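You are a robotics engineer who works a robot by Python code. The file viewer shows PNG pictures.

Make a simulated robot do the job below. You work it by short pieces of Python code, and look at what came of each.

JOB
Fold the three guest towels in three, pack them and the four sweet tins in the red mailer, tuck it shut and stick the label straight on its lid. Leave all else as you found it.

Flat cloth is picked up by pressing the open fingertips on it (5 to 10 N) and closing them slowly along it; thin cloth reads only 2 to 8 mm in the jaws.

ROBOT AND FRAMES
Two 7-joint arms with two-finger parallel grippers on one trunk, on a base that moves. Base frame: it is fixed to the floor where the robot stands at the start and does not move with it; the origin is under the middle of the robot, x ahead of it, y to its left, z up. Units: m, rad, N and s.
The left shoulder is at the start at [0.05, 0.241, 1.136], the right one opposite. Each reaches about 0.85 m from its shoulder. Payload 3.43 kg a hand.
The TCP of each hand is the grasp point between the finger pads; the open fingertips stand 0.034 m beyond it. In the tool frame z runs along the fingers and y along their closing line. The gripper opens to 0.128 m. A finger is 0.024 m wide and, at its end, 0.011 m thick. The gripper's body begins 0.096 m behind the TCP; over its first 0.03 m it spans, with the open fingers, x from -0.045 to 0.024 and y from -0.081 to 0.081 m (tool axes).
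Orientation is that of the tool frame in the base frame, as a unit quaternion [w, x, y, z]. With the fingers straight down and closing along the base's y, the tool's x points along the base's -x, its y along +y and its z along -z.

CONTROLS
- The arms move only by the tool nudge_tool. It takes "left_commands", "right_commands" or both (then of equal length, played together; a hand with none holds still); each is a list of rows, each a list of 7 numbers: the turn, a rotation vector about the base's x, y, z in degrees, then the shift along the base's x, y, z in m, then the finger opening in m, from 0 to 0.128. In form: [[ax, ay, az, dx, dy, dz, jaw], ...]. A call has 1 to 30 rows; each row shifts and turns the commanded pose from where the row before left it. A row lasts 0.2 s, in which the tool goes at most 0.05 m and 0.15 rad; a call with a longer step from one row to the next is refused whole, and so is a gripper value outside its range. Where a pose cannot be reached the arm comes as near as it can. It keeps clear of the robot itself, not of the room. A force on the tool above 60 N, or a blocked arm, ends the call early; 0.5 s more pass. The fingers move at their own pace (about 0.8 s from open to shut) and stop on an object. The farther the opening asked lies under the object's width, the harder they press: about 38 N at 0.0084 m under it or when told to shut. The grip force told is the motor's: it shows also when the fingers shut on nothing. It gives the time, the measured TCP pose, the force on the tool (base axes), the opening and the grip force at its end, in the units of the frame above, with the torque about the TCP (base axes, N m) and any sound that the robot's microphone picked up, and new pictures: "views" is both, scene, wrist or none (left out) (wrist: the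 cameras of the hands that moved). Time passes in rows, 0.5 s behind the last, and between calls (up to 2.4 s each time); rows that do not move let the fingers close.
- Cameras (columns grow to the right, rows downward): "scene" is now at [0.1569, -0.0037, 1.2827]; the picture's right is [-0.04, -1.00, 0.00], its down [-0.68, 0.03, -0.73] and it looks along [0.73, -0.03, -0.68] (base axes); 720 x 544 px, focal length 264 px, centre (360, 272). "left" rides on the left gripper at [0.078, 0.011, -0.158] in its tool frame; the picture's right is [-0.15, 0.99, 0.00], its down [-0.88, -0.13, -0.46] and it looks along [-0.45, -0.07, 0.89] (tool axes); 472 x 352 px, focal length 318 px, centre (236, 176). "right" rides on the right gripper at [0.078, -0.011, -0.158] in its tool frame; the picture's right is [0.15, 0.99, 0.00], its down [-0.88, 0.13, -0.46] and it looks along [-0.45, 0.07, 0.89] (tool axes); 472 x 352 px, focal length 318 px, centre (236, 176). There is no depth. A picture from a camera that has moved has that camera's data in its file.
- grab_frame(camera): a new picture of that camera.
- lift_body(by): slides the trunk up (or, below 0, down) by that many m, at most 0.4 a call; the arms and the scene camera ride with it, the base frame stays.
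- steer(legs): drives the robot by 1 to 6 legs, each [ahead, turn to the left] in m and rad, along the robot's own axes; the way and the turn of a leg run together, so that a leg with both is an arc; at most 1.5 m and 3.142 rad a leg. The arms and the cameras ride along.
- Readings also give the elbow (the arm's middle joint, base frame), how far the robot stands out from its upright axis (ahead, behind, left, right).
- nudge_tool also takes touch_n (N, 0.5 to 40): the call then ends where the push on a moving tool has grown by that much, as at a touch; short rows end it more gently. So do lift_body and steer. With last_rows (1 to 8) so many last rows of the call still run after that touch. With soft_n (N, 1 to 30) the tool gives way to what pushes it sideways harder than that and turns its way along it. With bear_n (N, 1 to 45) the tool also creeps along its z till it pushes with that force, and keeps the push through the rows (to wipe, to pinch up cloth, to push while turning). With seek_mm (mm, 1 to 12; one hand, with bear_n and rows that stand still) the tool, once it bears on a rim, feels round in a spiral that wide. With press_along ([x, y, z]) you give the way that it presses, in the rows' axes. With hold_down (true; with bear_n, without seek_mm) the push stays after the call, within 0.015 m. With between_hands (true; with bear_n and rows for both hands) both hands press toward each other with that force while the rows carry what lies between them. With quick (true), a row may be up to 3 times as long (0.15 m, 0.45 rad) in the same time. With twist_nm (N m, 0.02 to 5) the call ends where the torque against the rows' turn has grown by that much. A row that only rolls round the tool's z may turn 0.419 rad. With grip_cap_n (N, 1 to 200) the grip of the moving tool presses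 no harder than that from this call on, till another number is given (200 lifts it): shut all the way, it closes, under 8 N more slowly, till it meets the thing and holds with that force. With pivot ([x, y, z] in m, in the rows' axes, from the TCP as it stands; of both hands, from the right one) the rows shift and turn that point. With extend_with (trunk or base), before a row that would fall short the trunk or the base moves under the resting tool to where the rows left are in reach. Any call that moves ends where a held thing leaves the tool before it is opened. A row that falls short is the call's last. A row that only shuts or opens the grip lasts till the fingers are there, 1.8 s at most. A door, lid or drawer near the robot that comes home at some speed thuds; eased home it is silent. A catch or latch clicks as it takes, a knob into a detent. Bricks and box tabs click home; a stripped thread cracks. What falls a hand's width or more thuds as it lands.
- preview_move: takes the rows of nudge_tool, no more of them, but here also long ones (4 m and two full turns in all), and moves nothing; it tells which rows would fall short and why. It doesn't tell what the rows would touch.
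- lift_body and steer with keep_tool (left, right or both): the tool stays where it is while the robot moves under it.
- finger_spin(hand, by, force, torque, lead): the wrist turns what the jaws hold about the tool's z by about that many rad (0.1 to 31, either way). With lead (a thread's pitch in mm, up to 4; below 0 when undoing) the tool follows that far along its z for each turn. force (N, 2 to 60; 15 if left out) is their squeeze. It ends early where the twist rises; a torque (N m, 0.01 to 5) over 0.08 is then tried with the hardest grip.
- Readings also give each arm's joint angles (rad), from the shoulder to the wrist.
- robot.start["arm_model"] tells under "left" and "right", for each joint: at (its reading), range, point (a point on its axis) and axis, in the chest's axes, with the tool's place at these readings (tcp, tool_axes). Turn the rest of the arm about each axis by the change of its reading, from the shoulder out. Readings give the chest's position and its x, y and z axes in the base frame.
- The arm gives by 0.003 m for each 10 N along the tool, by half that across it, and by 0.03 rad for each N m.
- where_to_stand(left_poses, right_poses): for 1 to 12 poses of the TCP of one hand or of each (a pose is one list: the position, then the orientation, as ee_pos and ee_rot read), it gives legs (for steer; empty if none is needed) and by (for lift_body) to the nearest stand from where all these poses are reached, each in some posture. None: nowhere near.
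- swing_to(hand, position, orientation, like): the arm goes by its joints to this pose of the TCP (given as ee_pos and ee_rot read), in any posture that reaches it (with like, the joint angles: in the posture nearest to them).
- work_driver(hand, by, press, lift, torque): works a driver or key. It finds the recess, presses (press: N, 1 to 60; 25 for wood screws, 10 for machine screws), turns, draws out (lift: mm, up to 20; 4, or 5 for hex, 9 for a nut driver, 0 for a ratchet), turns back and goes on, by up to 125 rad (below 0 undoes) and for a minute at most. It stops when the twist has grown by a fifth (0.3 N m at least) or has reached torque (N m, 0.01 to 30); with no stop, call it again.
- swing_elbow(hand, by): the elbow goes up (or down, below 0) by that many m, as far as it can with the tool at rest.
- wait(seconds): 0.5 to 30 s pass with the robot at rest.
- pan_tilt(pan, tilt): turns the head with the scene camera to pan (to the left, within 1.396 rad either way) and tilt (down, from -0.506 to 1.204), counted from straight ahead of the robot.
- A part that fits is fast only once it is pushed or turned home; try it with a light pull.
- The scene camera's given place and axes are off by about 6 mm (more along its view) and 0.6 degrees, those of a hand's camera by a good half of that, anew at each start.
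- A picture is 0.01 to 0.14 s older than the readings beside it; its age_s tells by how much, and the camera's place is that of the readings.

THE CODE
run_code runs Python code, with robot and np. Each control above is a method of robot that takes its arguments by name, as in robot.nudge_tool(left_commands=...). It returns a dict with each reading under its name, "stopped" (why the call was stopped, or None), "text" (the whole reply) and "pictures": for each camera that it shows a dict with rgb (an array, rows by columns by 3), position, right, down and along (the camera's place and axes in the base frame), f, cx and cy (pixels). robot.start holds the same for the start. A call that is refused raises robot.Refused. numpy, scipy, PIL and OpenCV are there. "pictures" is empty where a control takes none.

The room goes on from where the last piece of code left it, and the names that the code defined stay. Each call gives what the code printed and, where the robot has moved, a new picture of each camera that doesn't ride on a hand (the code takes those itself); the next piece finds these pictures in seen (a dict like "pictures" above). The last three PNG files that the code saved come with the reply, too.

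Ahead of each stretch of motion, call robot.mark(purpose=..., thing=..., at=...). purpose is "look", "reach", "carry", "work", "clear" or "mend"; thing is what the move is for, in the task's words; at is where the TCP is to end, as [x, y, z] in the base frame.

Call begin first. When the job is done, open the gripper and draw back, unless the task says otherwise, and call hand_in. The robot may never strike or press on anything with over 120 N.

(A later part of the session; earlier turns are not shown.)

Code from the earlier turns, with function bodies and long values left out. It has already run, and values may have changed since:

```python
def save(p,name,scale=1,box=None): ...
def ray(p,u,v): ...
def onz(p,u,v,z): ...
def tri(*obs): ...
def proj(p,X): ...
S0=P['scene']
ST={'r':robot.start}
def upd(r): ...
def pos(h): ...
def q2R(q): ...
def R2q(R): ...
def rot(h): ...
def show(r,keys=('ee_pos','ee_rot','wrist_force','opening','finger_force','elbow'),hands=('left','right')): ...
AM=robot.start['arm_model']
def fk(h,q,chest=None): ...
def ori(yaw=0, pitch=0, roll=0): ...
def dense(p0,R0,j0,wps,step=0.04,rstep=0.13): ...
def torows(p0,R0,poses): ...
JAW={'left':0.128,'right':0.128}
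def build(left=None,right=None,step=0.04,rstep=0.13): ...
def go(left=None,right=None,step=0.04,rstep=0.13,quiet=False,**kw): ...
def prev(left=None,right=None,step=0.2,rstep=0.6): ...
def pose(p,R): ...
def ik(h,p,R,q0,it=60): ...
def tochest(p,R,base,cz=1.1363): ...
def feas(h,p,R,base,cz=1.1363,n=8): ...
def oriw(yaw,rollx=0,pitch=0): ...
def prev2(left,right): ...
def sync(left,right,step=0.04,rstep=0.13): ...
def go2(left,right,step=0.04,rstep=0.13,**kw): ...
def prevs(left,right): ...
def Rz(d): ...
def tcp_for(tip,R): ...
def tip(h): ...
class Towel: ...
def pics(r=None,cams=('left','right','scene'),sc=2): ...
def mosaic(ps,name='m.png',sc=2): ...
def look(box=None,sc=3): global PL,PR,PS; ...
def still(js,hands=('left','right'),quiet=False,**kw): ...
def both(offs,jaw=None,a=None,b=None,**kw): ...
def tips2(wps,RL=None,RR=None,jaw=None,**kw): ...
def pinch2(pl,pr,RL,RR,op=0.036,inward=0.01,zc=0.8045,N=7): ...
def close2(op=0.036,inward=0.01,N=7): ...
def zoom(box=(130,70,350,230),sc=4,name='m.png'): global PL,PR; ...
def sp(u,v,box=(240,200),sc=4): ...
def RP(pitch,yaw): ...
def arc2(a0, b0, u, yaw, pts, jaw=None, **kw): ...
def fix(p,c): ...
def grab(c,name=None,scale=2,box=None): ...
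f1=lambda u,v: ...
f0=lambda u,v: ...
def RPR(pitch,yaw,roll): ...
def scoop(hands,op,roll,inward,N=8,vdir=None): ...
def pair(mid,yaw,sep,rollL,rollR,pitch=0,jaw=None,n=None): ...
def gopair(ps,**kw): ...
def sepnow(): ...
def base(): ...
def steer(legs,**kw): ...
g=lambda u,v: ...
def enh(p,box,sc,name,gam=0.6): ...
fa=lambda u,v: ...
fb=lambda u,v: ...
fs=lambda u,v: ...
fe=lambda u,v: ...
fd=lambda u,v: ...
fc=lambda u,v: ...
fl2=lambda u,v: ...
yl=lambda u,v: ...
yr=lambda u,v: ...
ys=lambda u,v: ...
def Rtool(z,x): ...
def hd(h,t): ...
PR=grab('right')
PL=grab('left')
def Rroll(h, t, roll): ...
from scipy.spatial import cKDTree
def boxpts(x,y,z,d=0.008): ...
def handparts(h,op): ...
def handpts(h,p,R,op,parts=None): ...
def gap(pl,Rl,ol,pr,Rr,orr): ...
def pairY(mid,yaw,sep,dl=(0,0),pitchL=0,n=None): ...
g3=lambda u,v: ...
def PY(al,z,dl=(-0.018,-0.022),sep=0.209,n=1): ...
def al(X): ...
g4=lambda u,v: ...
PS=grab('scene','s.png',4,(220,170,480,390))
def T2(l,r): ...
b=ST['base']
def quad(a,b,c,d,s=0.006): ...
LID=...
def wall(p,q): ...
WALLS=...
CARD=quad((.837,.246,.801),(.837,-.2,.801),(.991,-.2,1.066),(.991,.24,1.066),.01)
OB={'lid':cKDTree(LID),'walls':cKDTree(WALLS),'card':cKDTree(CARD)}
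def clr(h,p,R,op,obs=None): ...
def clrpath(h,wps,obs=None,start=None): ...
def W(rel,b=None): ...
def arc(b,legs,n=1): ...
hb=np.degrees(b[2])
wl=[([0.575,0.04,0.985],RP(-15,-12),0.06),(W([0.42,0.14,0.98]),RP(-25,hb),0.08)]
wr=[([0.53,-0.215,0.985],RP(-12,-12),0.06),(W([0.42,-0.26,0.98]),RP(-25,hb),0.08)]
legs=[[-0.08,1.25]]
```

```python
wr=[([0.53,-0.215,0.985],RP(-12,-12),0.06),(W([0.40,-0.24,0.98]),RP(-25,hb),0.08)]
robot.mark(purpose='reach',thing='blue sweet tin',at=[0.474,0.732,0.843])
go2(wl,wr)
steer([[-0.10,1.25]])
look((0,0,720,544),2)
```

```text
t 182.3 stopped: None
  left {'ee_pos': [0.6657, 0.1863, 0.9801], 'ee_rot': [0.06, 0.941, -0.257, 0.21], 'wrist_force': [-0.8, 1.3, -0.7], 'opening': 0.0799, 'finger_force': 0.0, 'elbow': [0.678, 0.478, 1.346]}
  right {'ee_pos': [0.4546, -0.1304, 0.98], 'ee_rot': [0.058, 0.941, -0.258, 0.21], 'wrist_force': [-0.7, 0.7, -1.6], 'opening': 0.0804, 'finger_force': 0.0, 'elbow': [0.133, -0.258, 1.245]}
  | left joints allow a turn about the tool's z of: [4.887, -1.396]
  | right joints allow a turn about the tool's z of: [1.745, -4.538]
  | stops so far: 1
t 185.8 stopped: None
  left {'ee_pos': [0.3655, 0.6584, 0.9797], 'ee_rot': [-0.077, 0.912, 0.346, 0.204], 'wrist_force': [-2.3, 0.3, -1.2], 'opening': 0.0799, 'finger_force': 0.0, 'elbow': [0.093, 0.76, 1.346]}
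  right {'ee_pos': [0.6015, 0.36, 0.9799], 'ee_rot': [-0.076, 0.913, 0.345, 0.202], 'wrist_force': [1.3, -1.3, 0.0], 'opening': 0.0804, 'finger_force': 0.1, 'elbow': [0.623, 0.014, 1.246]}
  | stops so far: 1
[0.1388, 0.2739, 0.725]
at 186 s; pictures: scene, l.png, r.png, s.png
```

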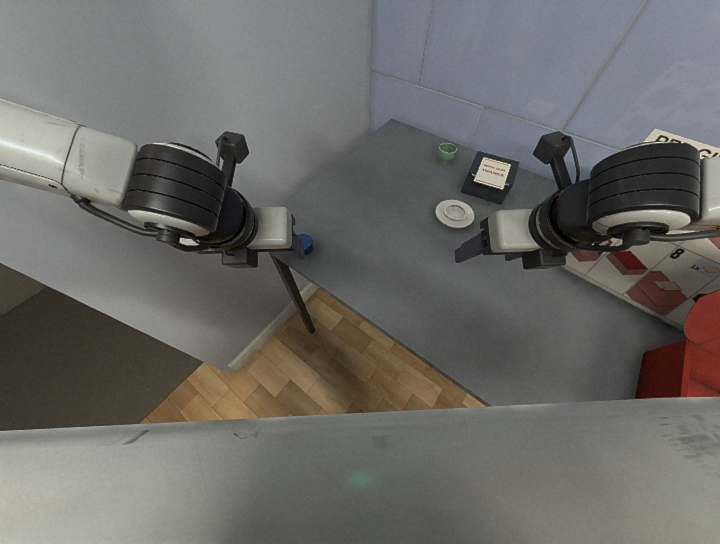

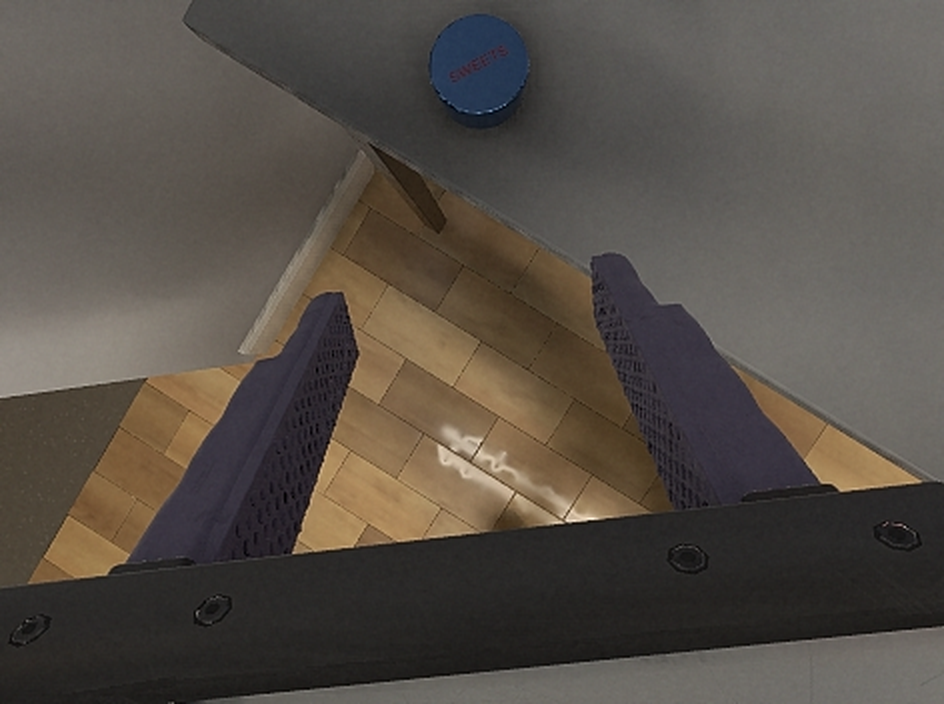

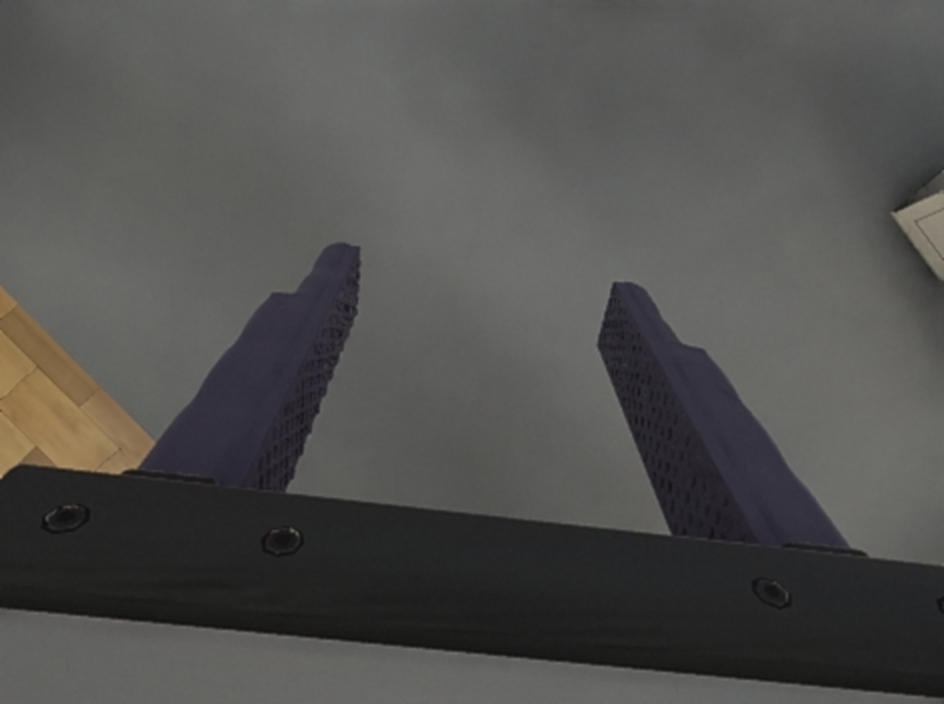

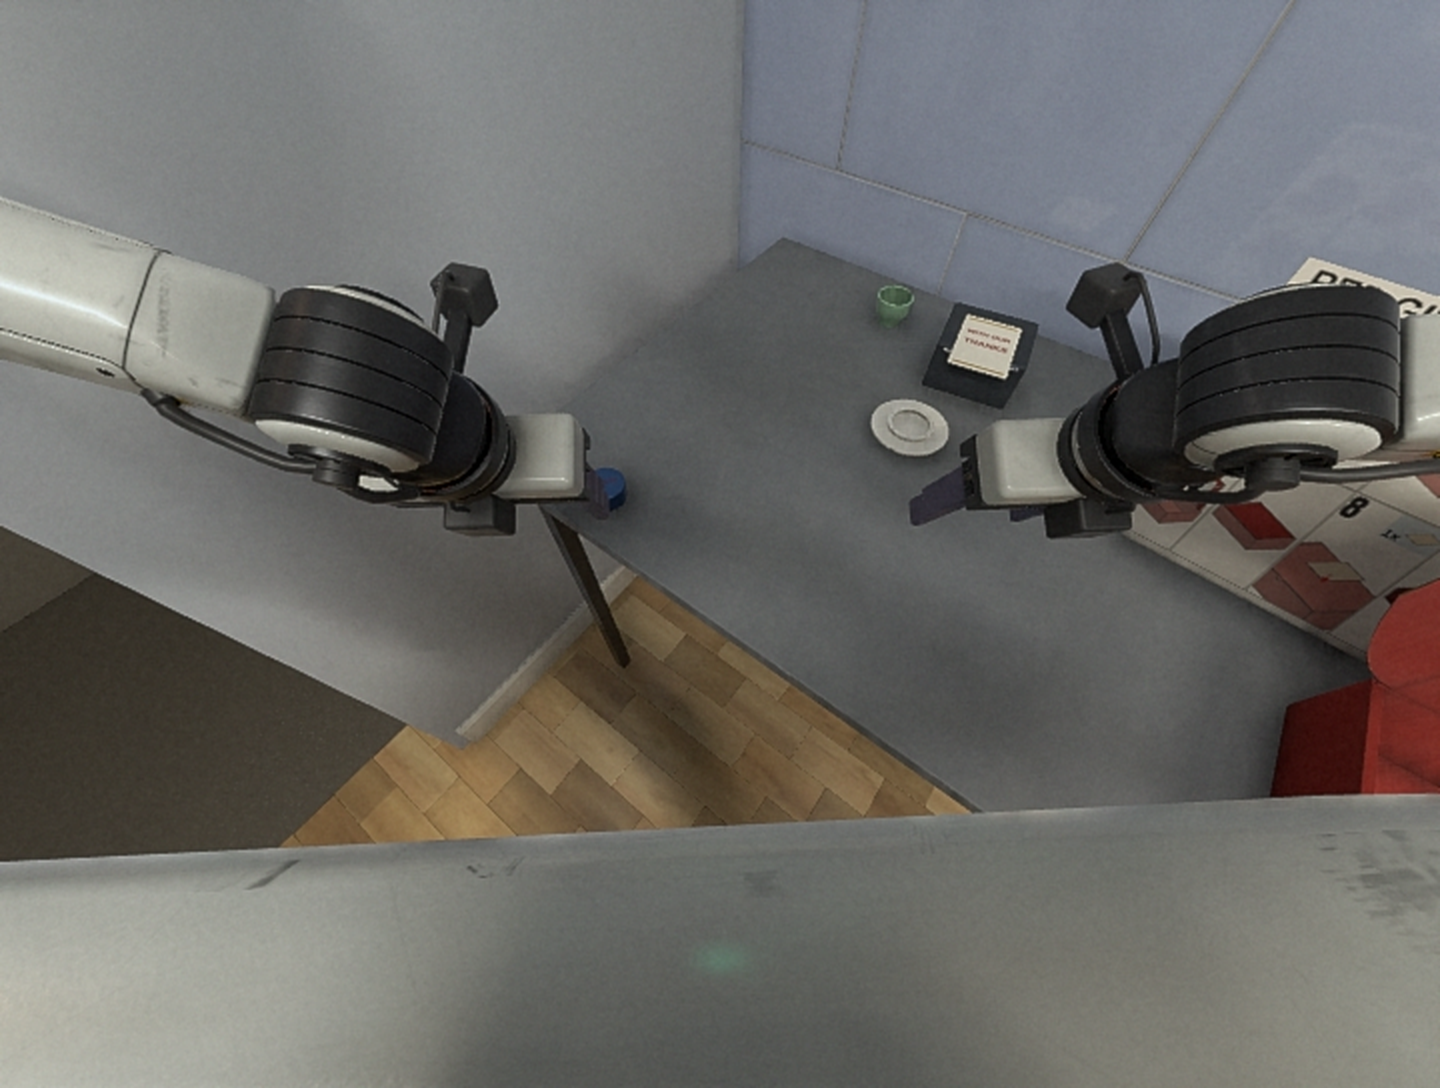

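```python
LS1=PS; T1=PL
save(PL,'l.png',8,(200,0,280,80))
for z in (0.825,0.829,0.833):
    c=onz(PL,479/2,64/2,z); print(z,c.round(4),np.linalg.norm(onz(PL,430/2,64/2,z)-onz(PL,529/2,64/2,z)).round(4), np.linalg.norm(onz(PL,479/2,14/2,z)-onz(PL,479/2,114/2,z)).round(4))
print(onz(PL,480/2,127/2,0.801),onz(PL,479/2,114/2,0.829))
```

```text
0.825 [0.4795 0.7406 0.825 ] 0.0509 0.0505
0.829 [0.4783 0.7395 0.829 ] 0.0503 0.0499
0.833 [0.477  0.7384 0.833 ] 0.0497 0.0493
[0.4588 0.7275 0.801 ] [0.4575 0.7256 0.829 ]
at 186 s; pictures: l.png
```

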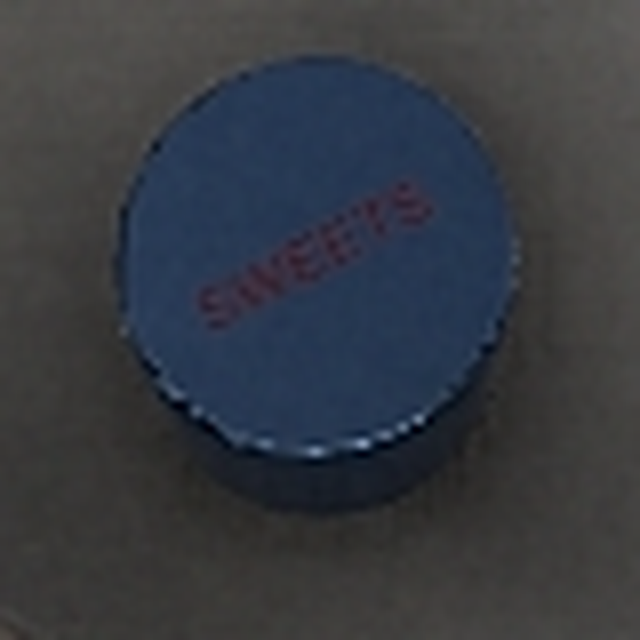

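```python
def tingrasp(c,yaw,pitch=-25,z=0.812):
    R=RP(pitch,yaw); f=Rz(yaw).apply([1,0,0]); return tcp_for(np.r_[c[:2],z]+0.004*f,R),R
hb=np.degrees(ST['base'][2])
p,R=tingrasp([0.4795,0.7397],hb); zt=R.as_matrix()[:,2]
go(left=[(p-0.05*zt+[0,0,0.005],R,0.075),(p-0.015*zt,R,0.075,1),(p,R,0.075,1)])
zoom((100,40,380,240),3)
```

```text
t 187.6 stopped: None
  left {'ee_pos': [0.4714, 0.7329, 0.8429], 'ee_rot': [-0.074, 0.913, 0.347, 0.202], 'wrist_force': [-2.5, 0.1, 0.3], 'opening': 0.074, 'finger_force': 0.0, 'elbow': [0.165, 0.761, 1.225]}
  | left joints allow a turn about the tool's z of: [4.712, -2.269]
  | stops so far: 1
at 188 s; pictures: scene, m.png
```

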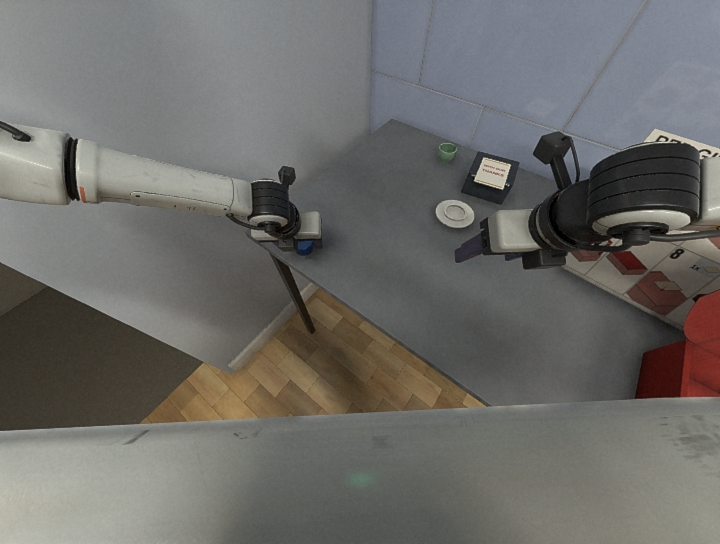

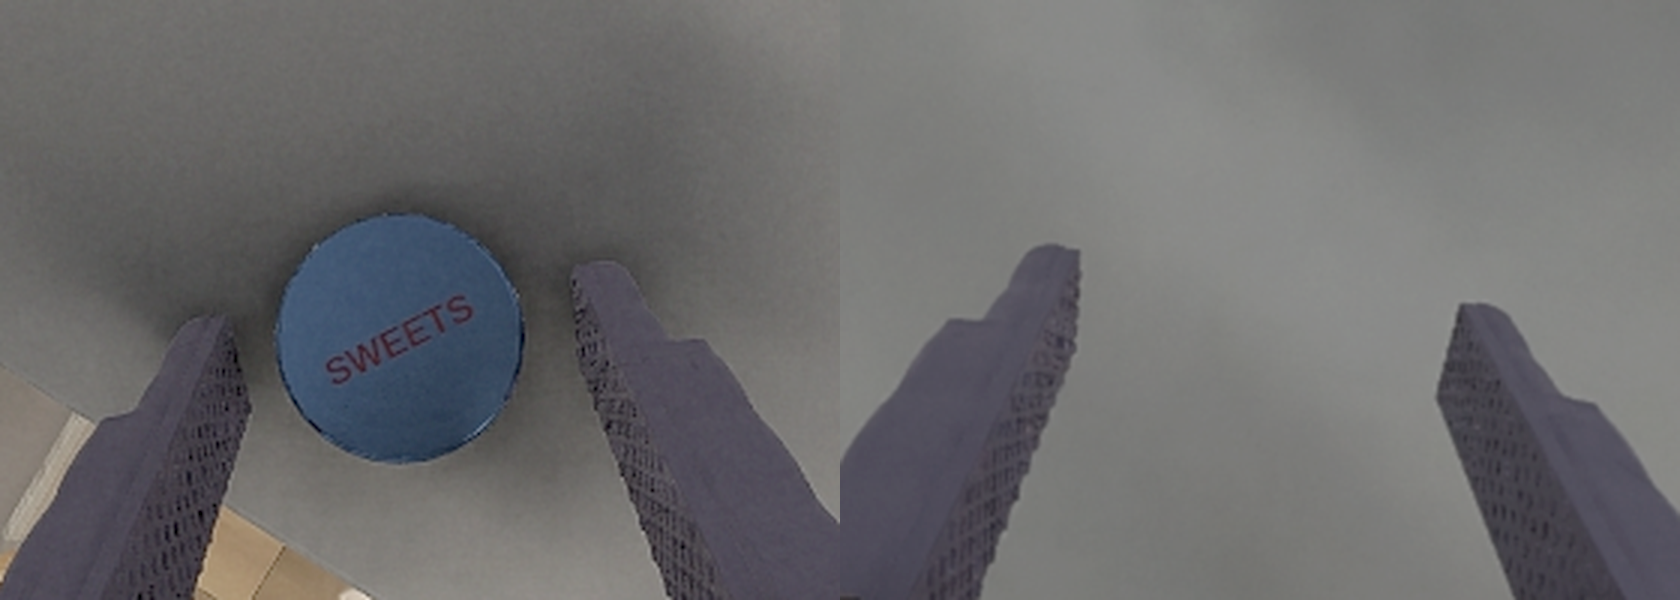

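```python
r=still([0.056,0.043,0.043],hands=('left',))
assert 0.044<r['left_opening']<0.053
robot.mark(purpose='carry',thing='blue sweet tin',at=[0.668,-0.053,0.848])
p0=pos('left')
r=go(left=[(p0+[-0.005,-0.005,0.03],None,None,1),(W([0.42,0.13,0.98]),None,None)])
assert r['stopped'] is None and r['left_opening']>0.044
steer([[0,0.80],[-0.44,0],[0.03,-1.525]])
look((0,0,720,544),2)
```

```text
t 189.0 stopped: None
  left {'ee_pos': [0.4714, 0.733, 0.8428], 'wrist_force': [-2.7, 0.2, 0.1], 'opening': 0.0505, 'finger_force': 37.3}
  | left joints allow a turn about the tool's z of: [4.712, -2.269]
  | stops so far: 1
t 190.7 stopped: None
  left {'ee_pos': [0.3667, 0.6498, 0.9801], 'ee_rot': [-0.074, 0.912, 0.348, 0.202], 'wrist_force': [0.4, 0.8, -0.9], 'opening': 0.0505, 'finger_force': 37.3, 'elbow': [0.092, 0.773, 1.317]}
  | left joints allow a turn about the tool's z of: [4.887, -1.396]
  | stops so far: 1
t 199.4 stopped: None
  left {'ee_pos': [0.5621, -0.0334, 0.9798], 'ee_rot': [0.004, 0.976, -0.015, 0.217], 'wrist_force': [-1.0, 0.3, 0.5], 'opening': 0.0505, 'finger_force': 37.5, 'elbow': [0.446, 0.244, 1.317]}
  right {'ee_pos': [0.5361, -0.4042, 0.98], 'ee_rot': [0.003, 0.976, -0.014, 0.216], 'wrist_force': [0.8, -1.1, -0.6], 'opening': 0.0804, 'finger_force': 0.1, 'elbow': [0.316, -0.672, 1.246]}
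  | stops so far: 1
[0.1416, -0.1485, -0.029]
at 199 s; pictures: scene, l.png, r.png, s.png
```

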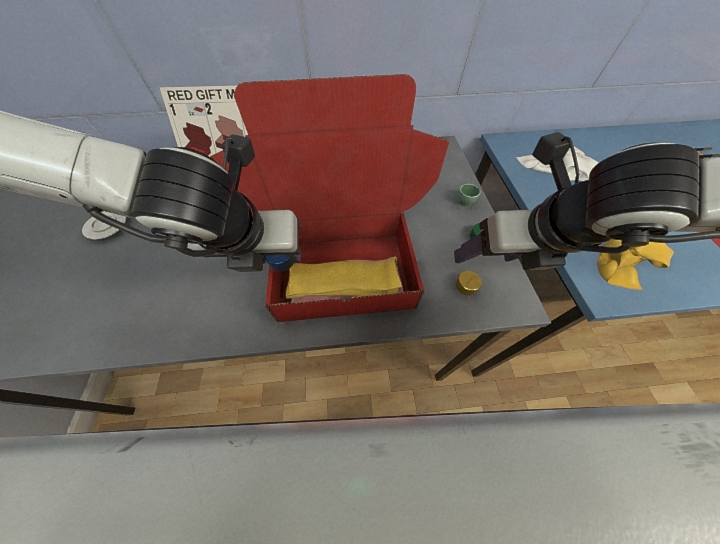

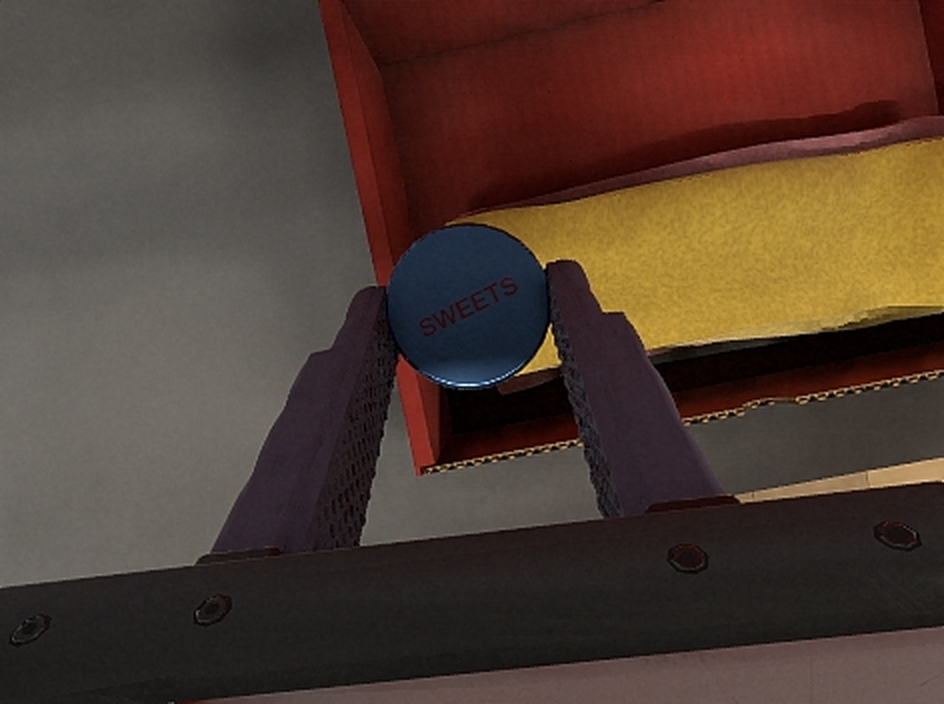

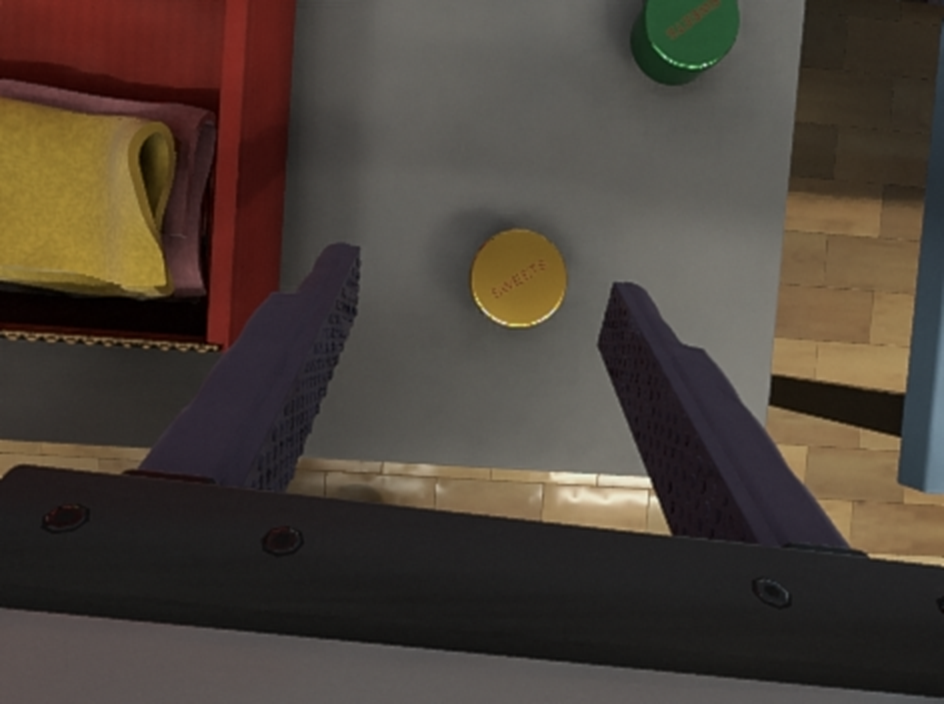

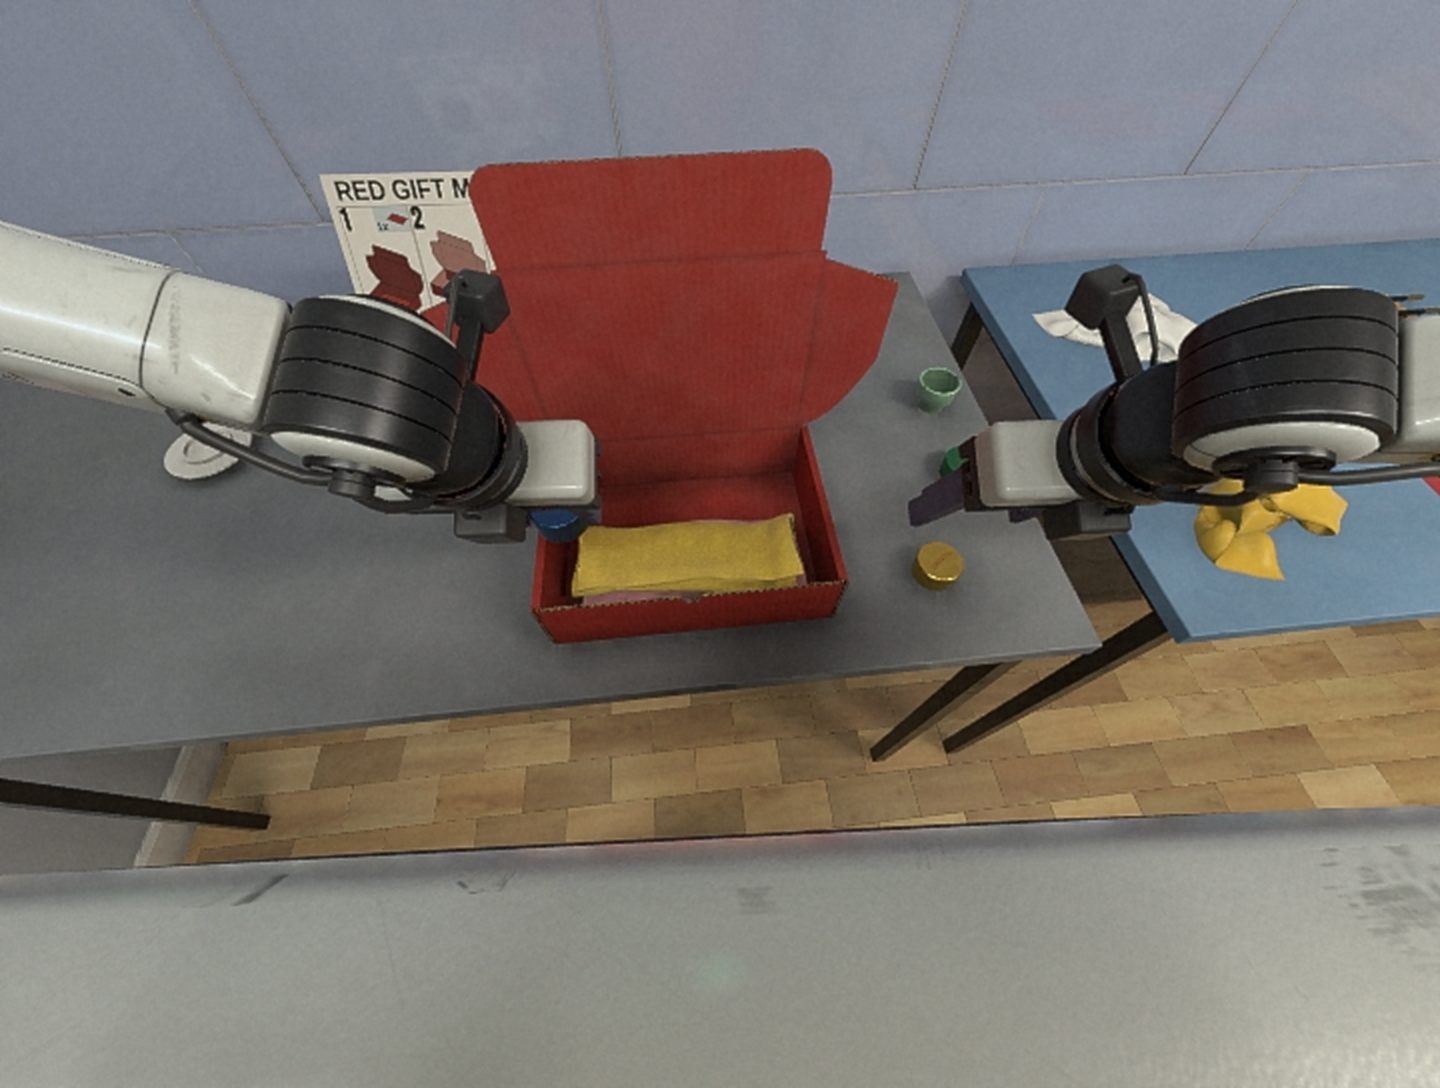

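```python
M1=(PL,PR,PS)
def oz(p,u,v,z): return onz(p,u/2,v/2,z).round(4)
print('front-left outer rim',oz(PL,417,474,.886),'inner',oz(PL,430,466,.886),'notch',oz(PL,778,400,.883))
print('left rim outer',oz(PL,320,0,.886),'inner',oz(PL,340,0,.886), oz(PL,378,200,.886))
print('floor back-left',oz(PL,381,64,.806),'floor back',oz(PL,620,8,.806),'floor left',oz(PL,410,230,.806),'floor right',oz(PL,930,60,.806))
print('right rim front',oz(PR,224,350,.886),oz(PR,207,340,.886),'back',oz(PR,246,0,.886),oz(PR,226,0,.886))
print('towel back edge',oz(PL,700,158,.836),oz(PL,900,120,.836),oz(PL,560,198,.836),oz(PR,0,80,.836),oz(PR,215,110,.836))
print('gold',oz(PR,519,278,.829),np.linalg.norm(oz(PR,471,278,.829)-oz(PR,567,278,.829)))
print('green',oz(PR,692,20,.829),oz(PR,645,20,.829),oz(PR,739,20,.829),oz(PR,690,70,.829))
print('tin in hand',oz(PL,468,306,tip('left')[2]+0.017),tip('left'))
```

```text
front-left outer rim [0.5101 0.0049 0.886 ] inner [ 0.5126 -0.0012  0.886 ] notch [ 0.5174 -0.1509  0.883 ]
left rim outer [0.7159 0.0119 0.886 ] inner [0.7143 0.0035 0.886 ] [0.6288 0.0018 0.886 ]
floor back-left [0.7199 0.0014 0.806 ] floor back [ 0.7245 -0.1303  0.806 ] floor left [0.628  0.0008 0.806 ] floor right [ 0.6675 -0.2828  0.806 ]
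right rim front [ 0.52   -0.3041  0.886 ] [ 0.5235 -0.2968  0.886 ] back [ 0.6637 -0.3003  0.886 ] [ 0.6626 -0.2923  0.886 ]
towel back edge [ 0.6324 -0.1498  0.836 ] [ 0.6334 -0.245   0.836 ] [ 0.6253 -0.0797  0.836 ] [ 0.6339 -0.173   0.836 ] [ 0.6324 -0.2735  0.836 ]
gold [ 0.5682 -0.431   0.829 ] 0.04999249943741563
green [ 0.7101 -0.5062  0.829 ] [ 0.7068 -0.4817  0.829 ] [ 0.7134 -0.531   0.829 ] [ 0.6848 -0.5082  0.829 ]
tin in hand [ 0.5744 -0.0336  0.966 ] [ 0.5765 -0.0339  0.949 ]
at 199 s; pictures: none, as the robot has not moved
```

```python
YB=0.7
def tinpose(x,y,zb,yaw=YB,pitch=-25): return tingrasp([x,y],yaw,pitch,z=zb+0.011)
wl=[(*tinpose(0.64,-0.044,0.922),None),(*tinpose(0.674,-0.048,0.885),None),(*tinpose(0.679,-0.048,0.835),None),(*tinpose(0.679,-0.048,0.812),None,1)]
print(clrpath('left',[(w[0],w[1],0.0505) for w in wl]))
r=go(left=wl)
p,R=tinpose(0.679,-0.048,0.803)
r=go(left=[(p,R,None,1)],touch_n=6)
print(tip('left'))
look((230,180,450,340),5)
```

```text
{'lid': (0.032, 'cam'), 'walls': (0.002, 'f-'), 'card': (0.145, 'f+')}
t 201.3 stopped: None
  left {'ee_pos': [0.6692, -0.048, 0.8536], 'ee_rot': [-0.001, 0.976, 0.005, 0.217], 'wrist_force': [-0.6, 0.6, 0.9], 'opening': 0.0505, 'finger_force': 37.1, 'elbow': [0.49, 0.188, 1.234]}
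  | left joints allow a turn about the tool's z of: [4.887, -2.094]
  | stops so far: 1
t 202.1 stopped: None
  left {'ee_pos': [0.6679, -0.0487, 0.8458], 'ee_rot': [-0.001, 0.976, 0.005, 0.217], 'wrist_force': [-0.5, 0.0, 2.6], 'opening': 0.0505, 'finger_force': 37.8, 'elbow': [0.491, 0.187, 1.228]}
  | left joints allow a turn about the tool's z of: [4.887, -2.094]
  | stops so far: 1
[ 0.6823 -0.0486  0.815 ]
at 202 s; pictures: scene, l.png, r.png, s.png
```

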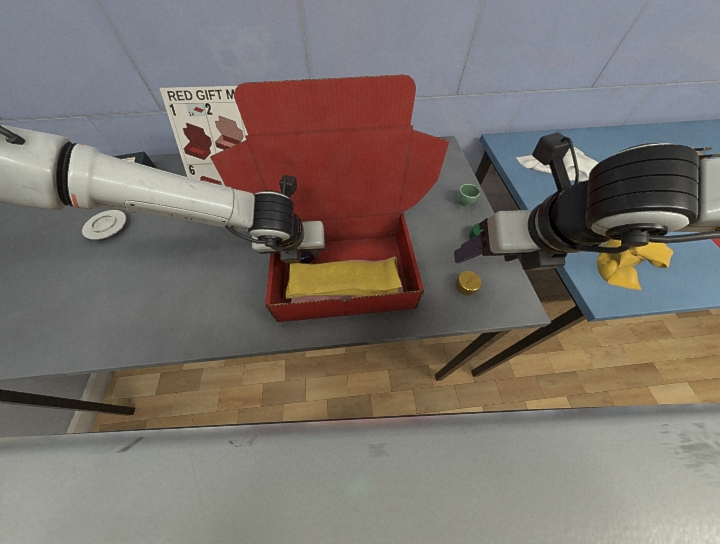

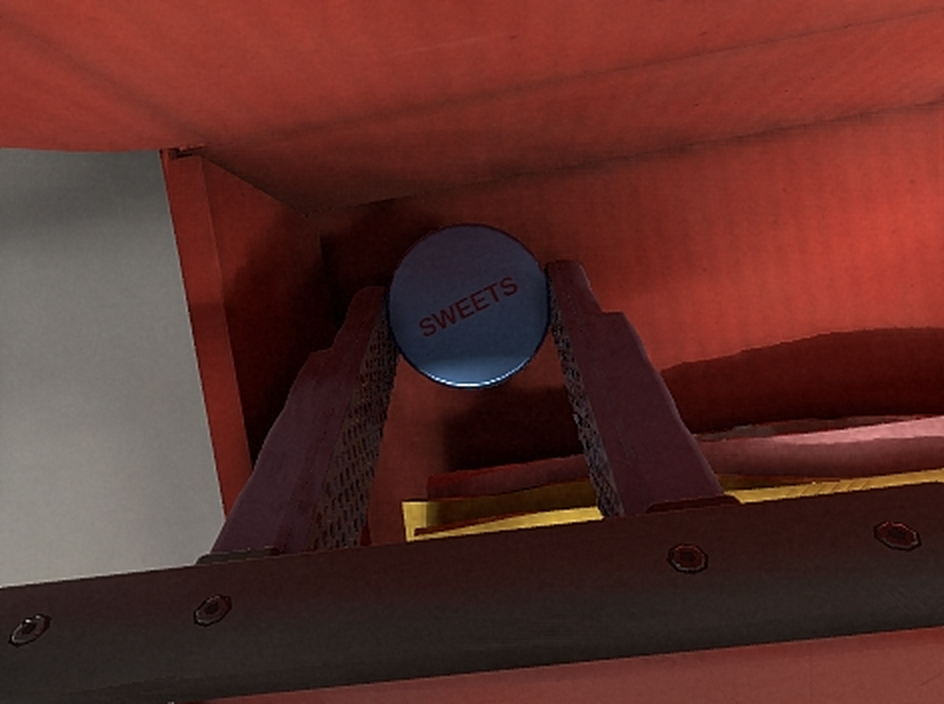

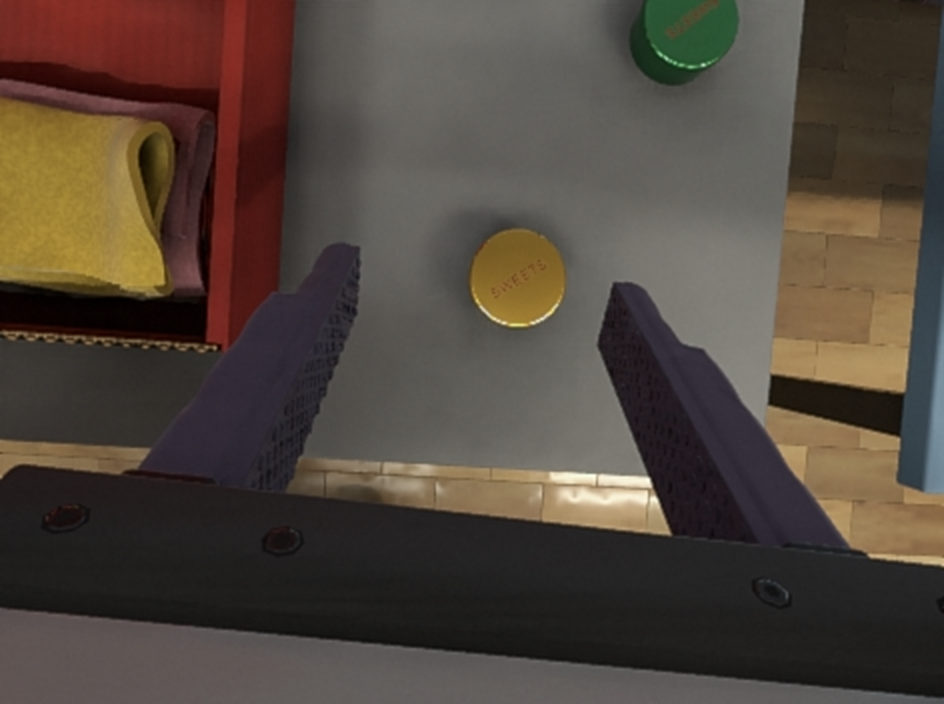

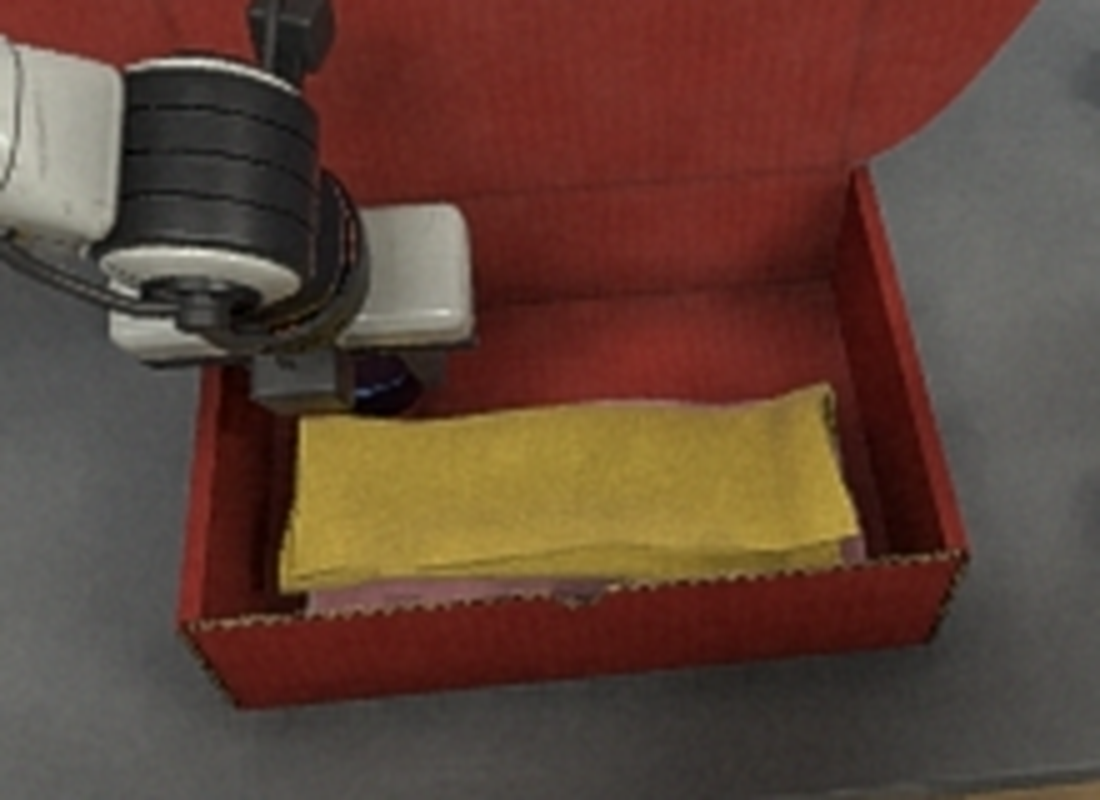

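```python
print(pos('left'),ST['r']['left_opening'])
robot.mark(purpose='clear',thing='blue sweet tin',at=[0.60,0.10,0.99])
still([0.057,0.057],hands=('left',))
p0=pos('left'); R=rot('left'); zt=R.as_matrix()[:,2]
wl=[(p0-0.035*zt+[0.004,0,0],None,None,1),(p0+[-0.035,0.004,0.10],None,None),([0.60,0.10,0.99],None,0.03)]
print(clrpath('left',wl))
go(left=wl)
robot.mark(purpose='reach',thing='gold sweet tin',at=[0.558,-0.431,0.843])
p,R=tingrasp([0.5682,-0.431],YB); zt=R.as_matrix()[:,2]
go(right=[(p-0.05*zt+[0,0,0.005],R,0.075),(p-0.015*zt,R,0.075,1),(p,R,0.075,1)])
zoom((100,40,380,240),3)
```

```text
[ 0.6679 -0.0487  0.8458] 0.0505
t 202.9 stopped: None
  left {'ee_pos': [0.6677, -0.0486, 0.8446], 'wrist_force': [-0.6, 0.3, 2.5], 'opening': 0.0564, 'finger_force': 0.1}
  | left joints allow a turn about the tool's z of: [4.887, -2.094]
  | stops so far: 1
{'lid': (0.045, 'cam'), 'walls': (0.003, 'f-'), 'card': (0.162, 'f+')}
t 204.8 stopped: None
  left {'ee_pos': [0.6004, 0.0997, 0.9902], 'ee_rot': [0.002, 0.977, 0.006, 0.215], 'wrist_force': [-0.7, -0.5, 0.6], 'opening': 0.0296, 'finger_force': 0.0, 'elbow': [0.352, 0.35, 1.282]}
  | left joints allow a turn about the tool's z of: [4.363, -1.745]
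  | stops so far: 1
t 206.5 stopped: None
  right {'ee_pos': [0.5576, -0.4308, 0.8426], 'ee_rot': [-0.002, 0.976, 0.006, 0.216], 'wrist_force': [-0.3, -0.7, -0.6], 'opening': 0.0745, 'finger_force': 0.2, 'elbow': [0.331, -0.666, 1.1981]}
  | right joints allow a turn about the tool's z of: [1.745, -4.538]
  | stops so far: 1
at 207 s; pictures: scene, m.png
```

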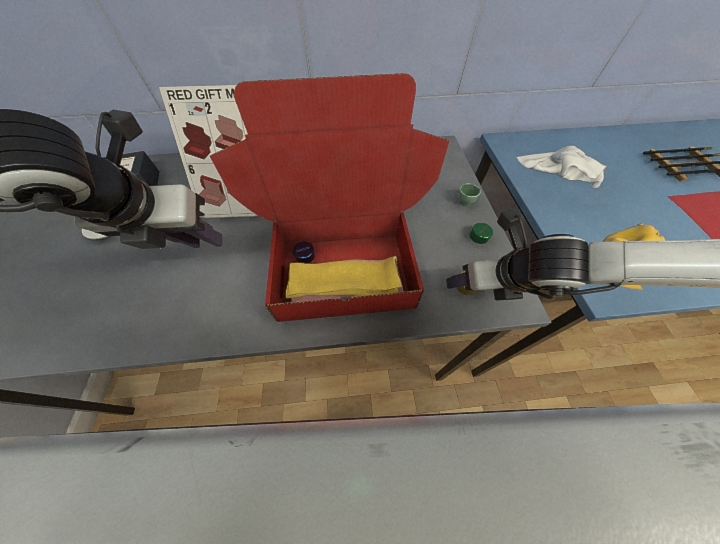

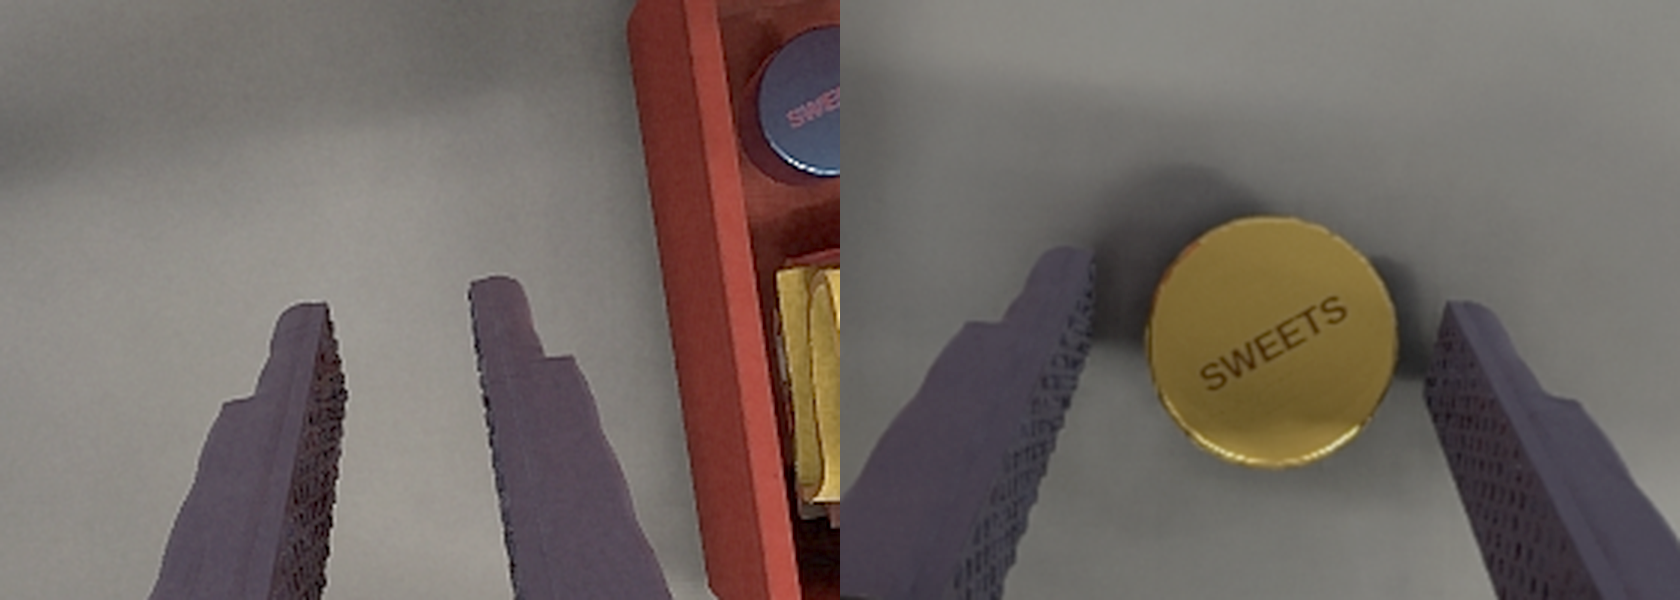

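```python
r=still([0.056,0.043,0.043],hands=('right',))
assert 0.044<r['right_opening']<0.053
robot.mark(purpose='carry',thing='gold sweet tin',at=[0.669,-0.114,0.846])
wr=[(*tinpose(0.572,-0.425,0.85),None),(*tinpose(0.59,-0.375,0.912),None),(*tinpose(0.62,-0.29,0.922),None),(*tinpose(0.665,-0.15,0.905),None),(*tinpose(0.679,-0.116,0.872),None),(*tinpose(0.680,-0.1145,0.842),None,1)]
print(clrpath('right',[(w[0],w[1],0.0505) for w in wr]))
r=go(right=wr)
PR=grab('right','r.png',2); print(tip('right'))
```

```text
t 207.9 stopped: None
  right {'ee_pos': [0.5577, -0.4308, 0.8428], 'wrist_force': [0.1, -0.6, -0.8], 'opening': 0.0505, 'finger_force': 37.6}
  | right joints allow a turn about the tool's z of: [1.745, -4.538]
  | stops so far: 1
{'lid': (0.033, 'cam'), 'walls': (0.03, 'f+'), 'card': (0.153, 'f+')}
t 211.4 stopped: None
  right {'ee_pos': [0.6696, -0.1144, 0.8835], 'ee_rot': [-0.003, 0.976, 0.006, 0.216], 'wrist_force': [0.6, 0.3, 0.6], 'opening': 0.0505, 'finger_force': 37.3, 'elbow': [0.492, -0.391, 1.191]}
  | right joints allow a turn about the tool's z of: [1.92, -4.538]
  | stops so far: 1
[ 0.6839 -0.1141  0.8527]
at 211 s; pictures: scene, r.png
```

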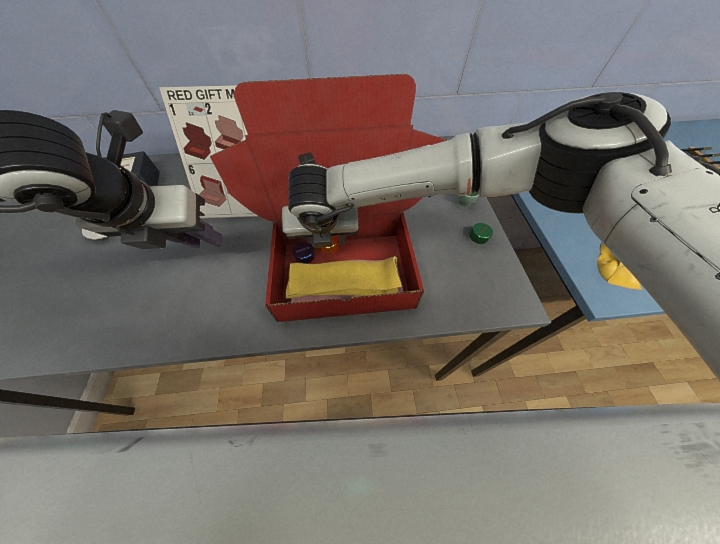

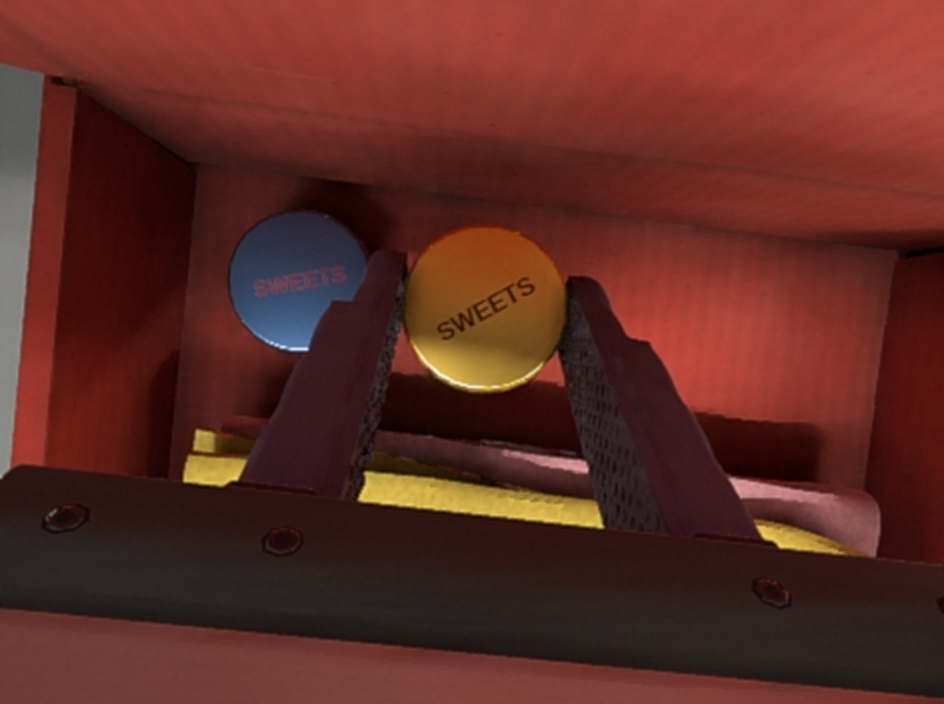

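```python
cb=oz(PR,299,281,.832); cg=oz(PR,485,309,tip('right')[2]+0.017)
print(cb,cg,cb[1]-cg[1], 'floor corners',oz(PR,196,164,.804),oz(PR,898,251,.804))
if cb[1]-cg[1]>0.0635:
    r=go(right=[(*tinpose(0.680,-0.1143,0.8035),None,2)],touch_n=7)
    print(tip('right'))
    PR=grab('right','r.png',2)
```

```text
[ 0.681  -0.0507  0.832 ] [ 0.6795 -0.1147  0.8697] 0.064 floor corners [0.7212 0.0008 0.804 ] [ 0.7314 -0.2874  0.804 ]
t 213.2 stopped: None
  right {'ee_pos': [0.6699, -0.1147, 0.8461], 'ee_rot': [0.002, 0.976, 0.008, 0.216], 'wrist_force': [0.5, 0.0, 0.6], 'opening': 0.0505, 'finger_force': 37.7, 'elbow': [0.489, -0.383, 1.169]}
  | right joints allow a turn about the tool's z of: [1.92, -4.538]
  | stops so far: 1
[ 0.6842 -0.1147  0.8153]
at 213 s; pictures: scene, r.png
```

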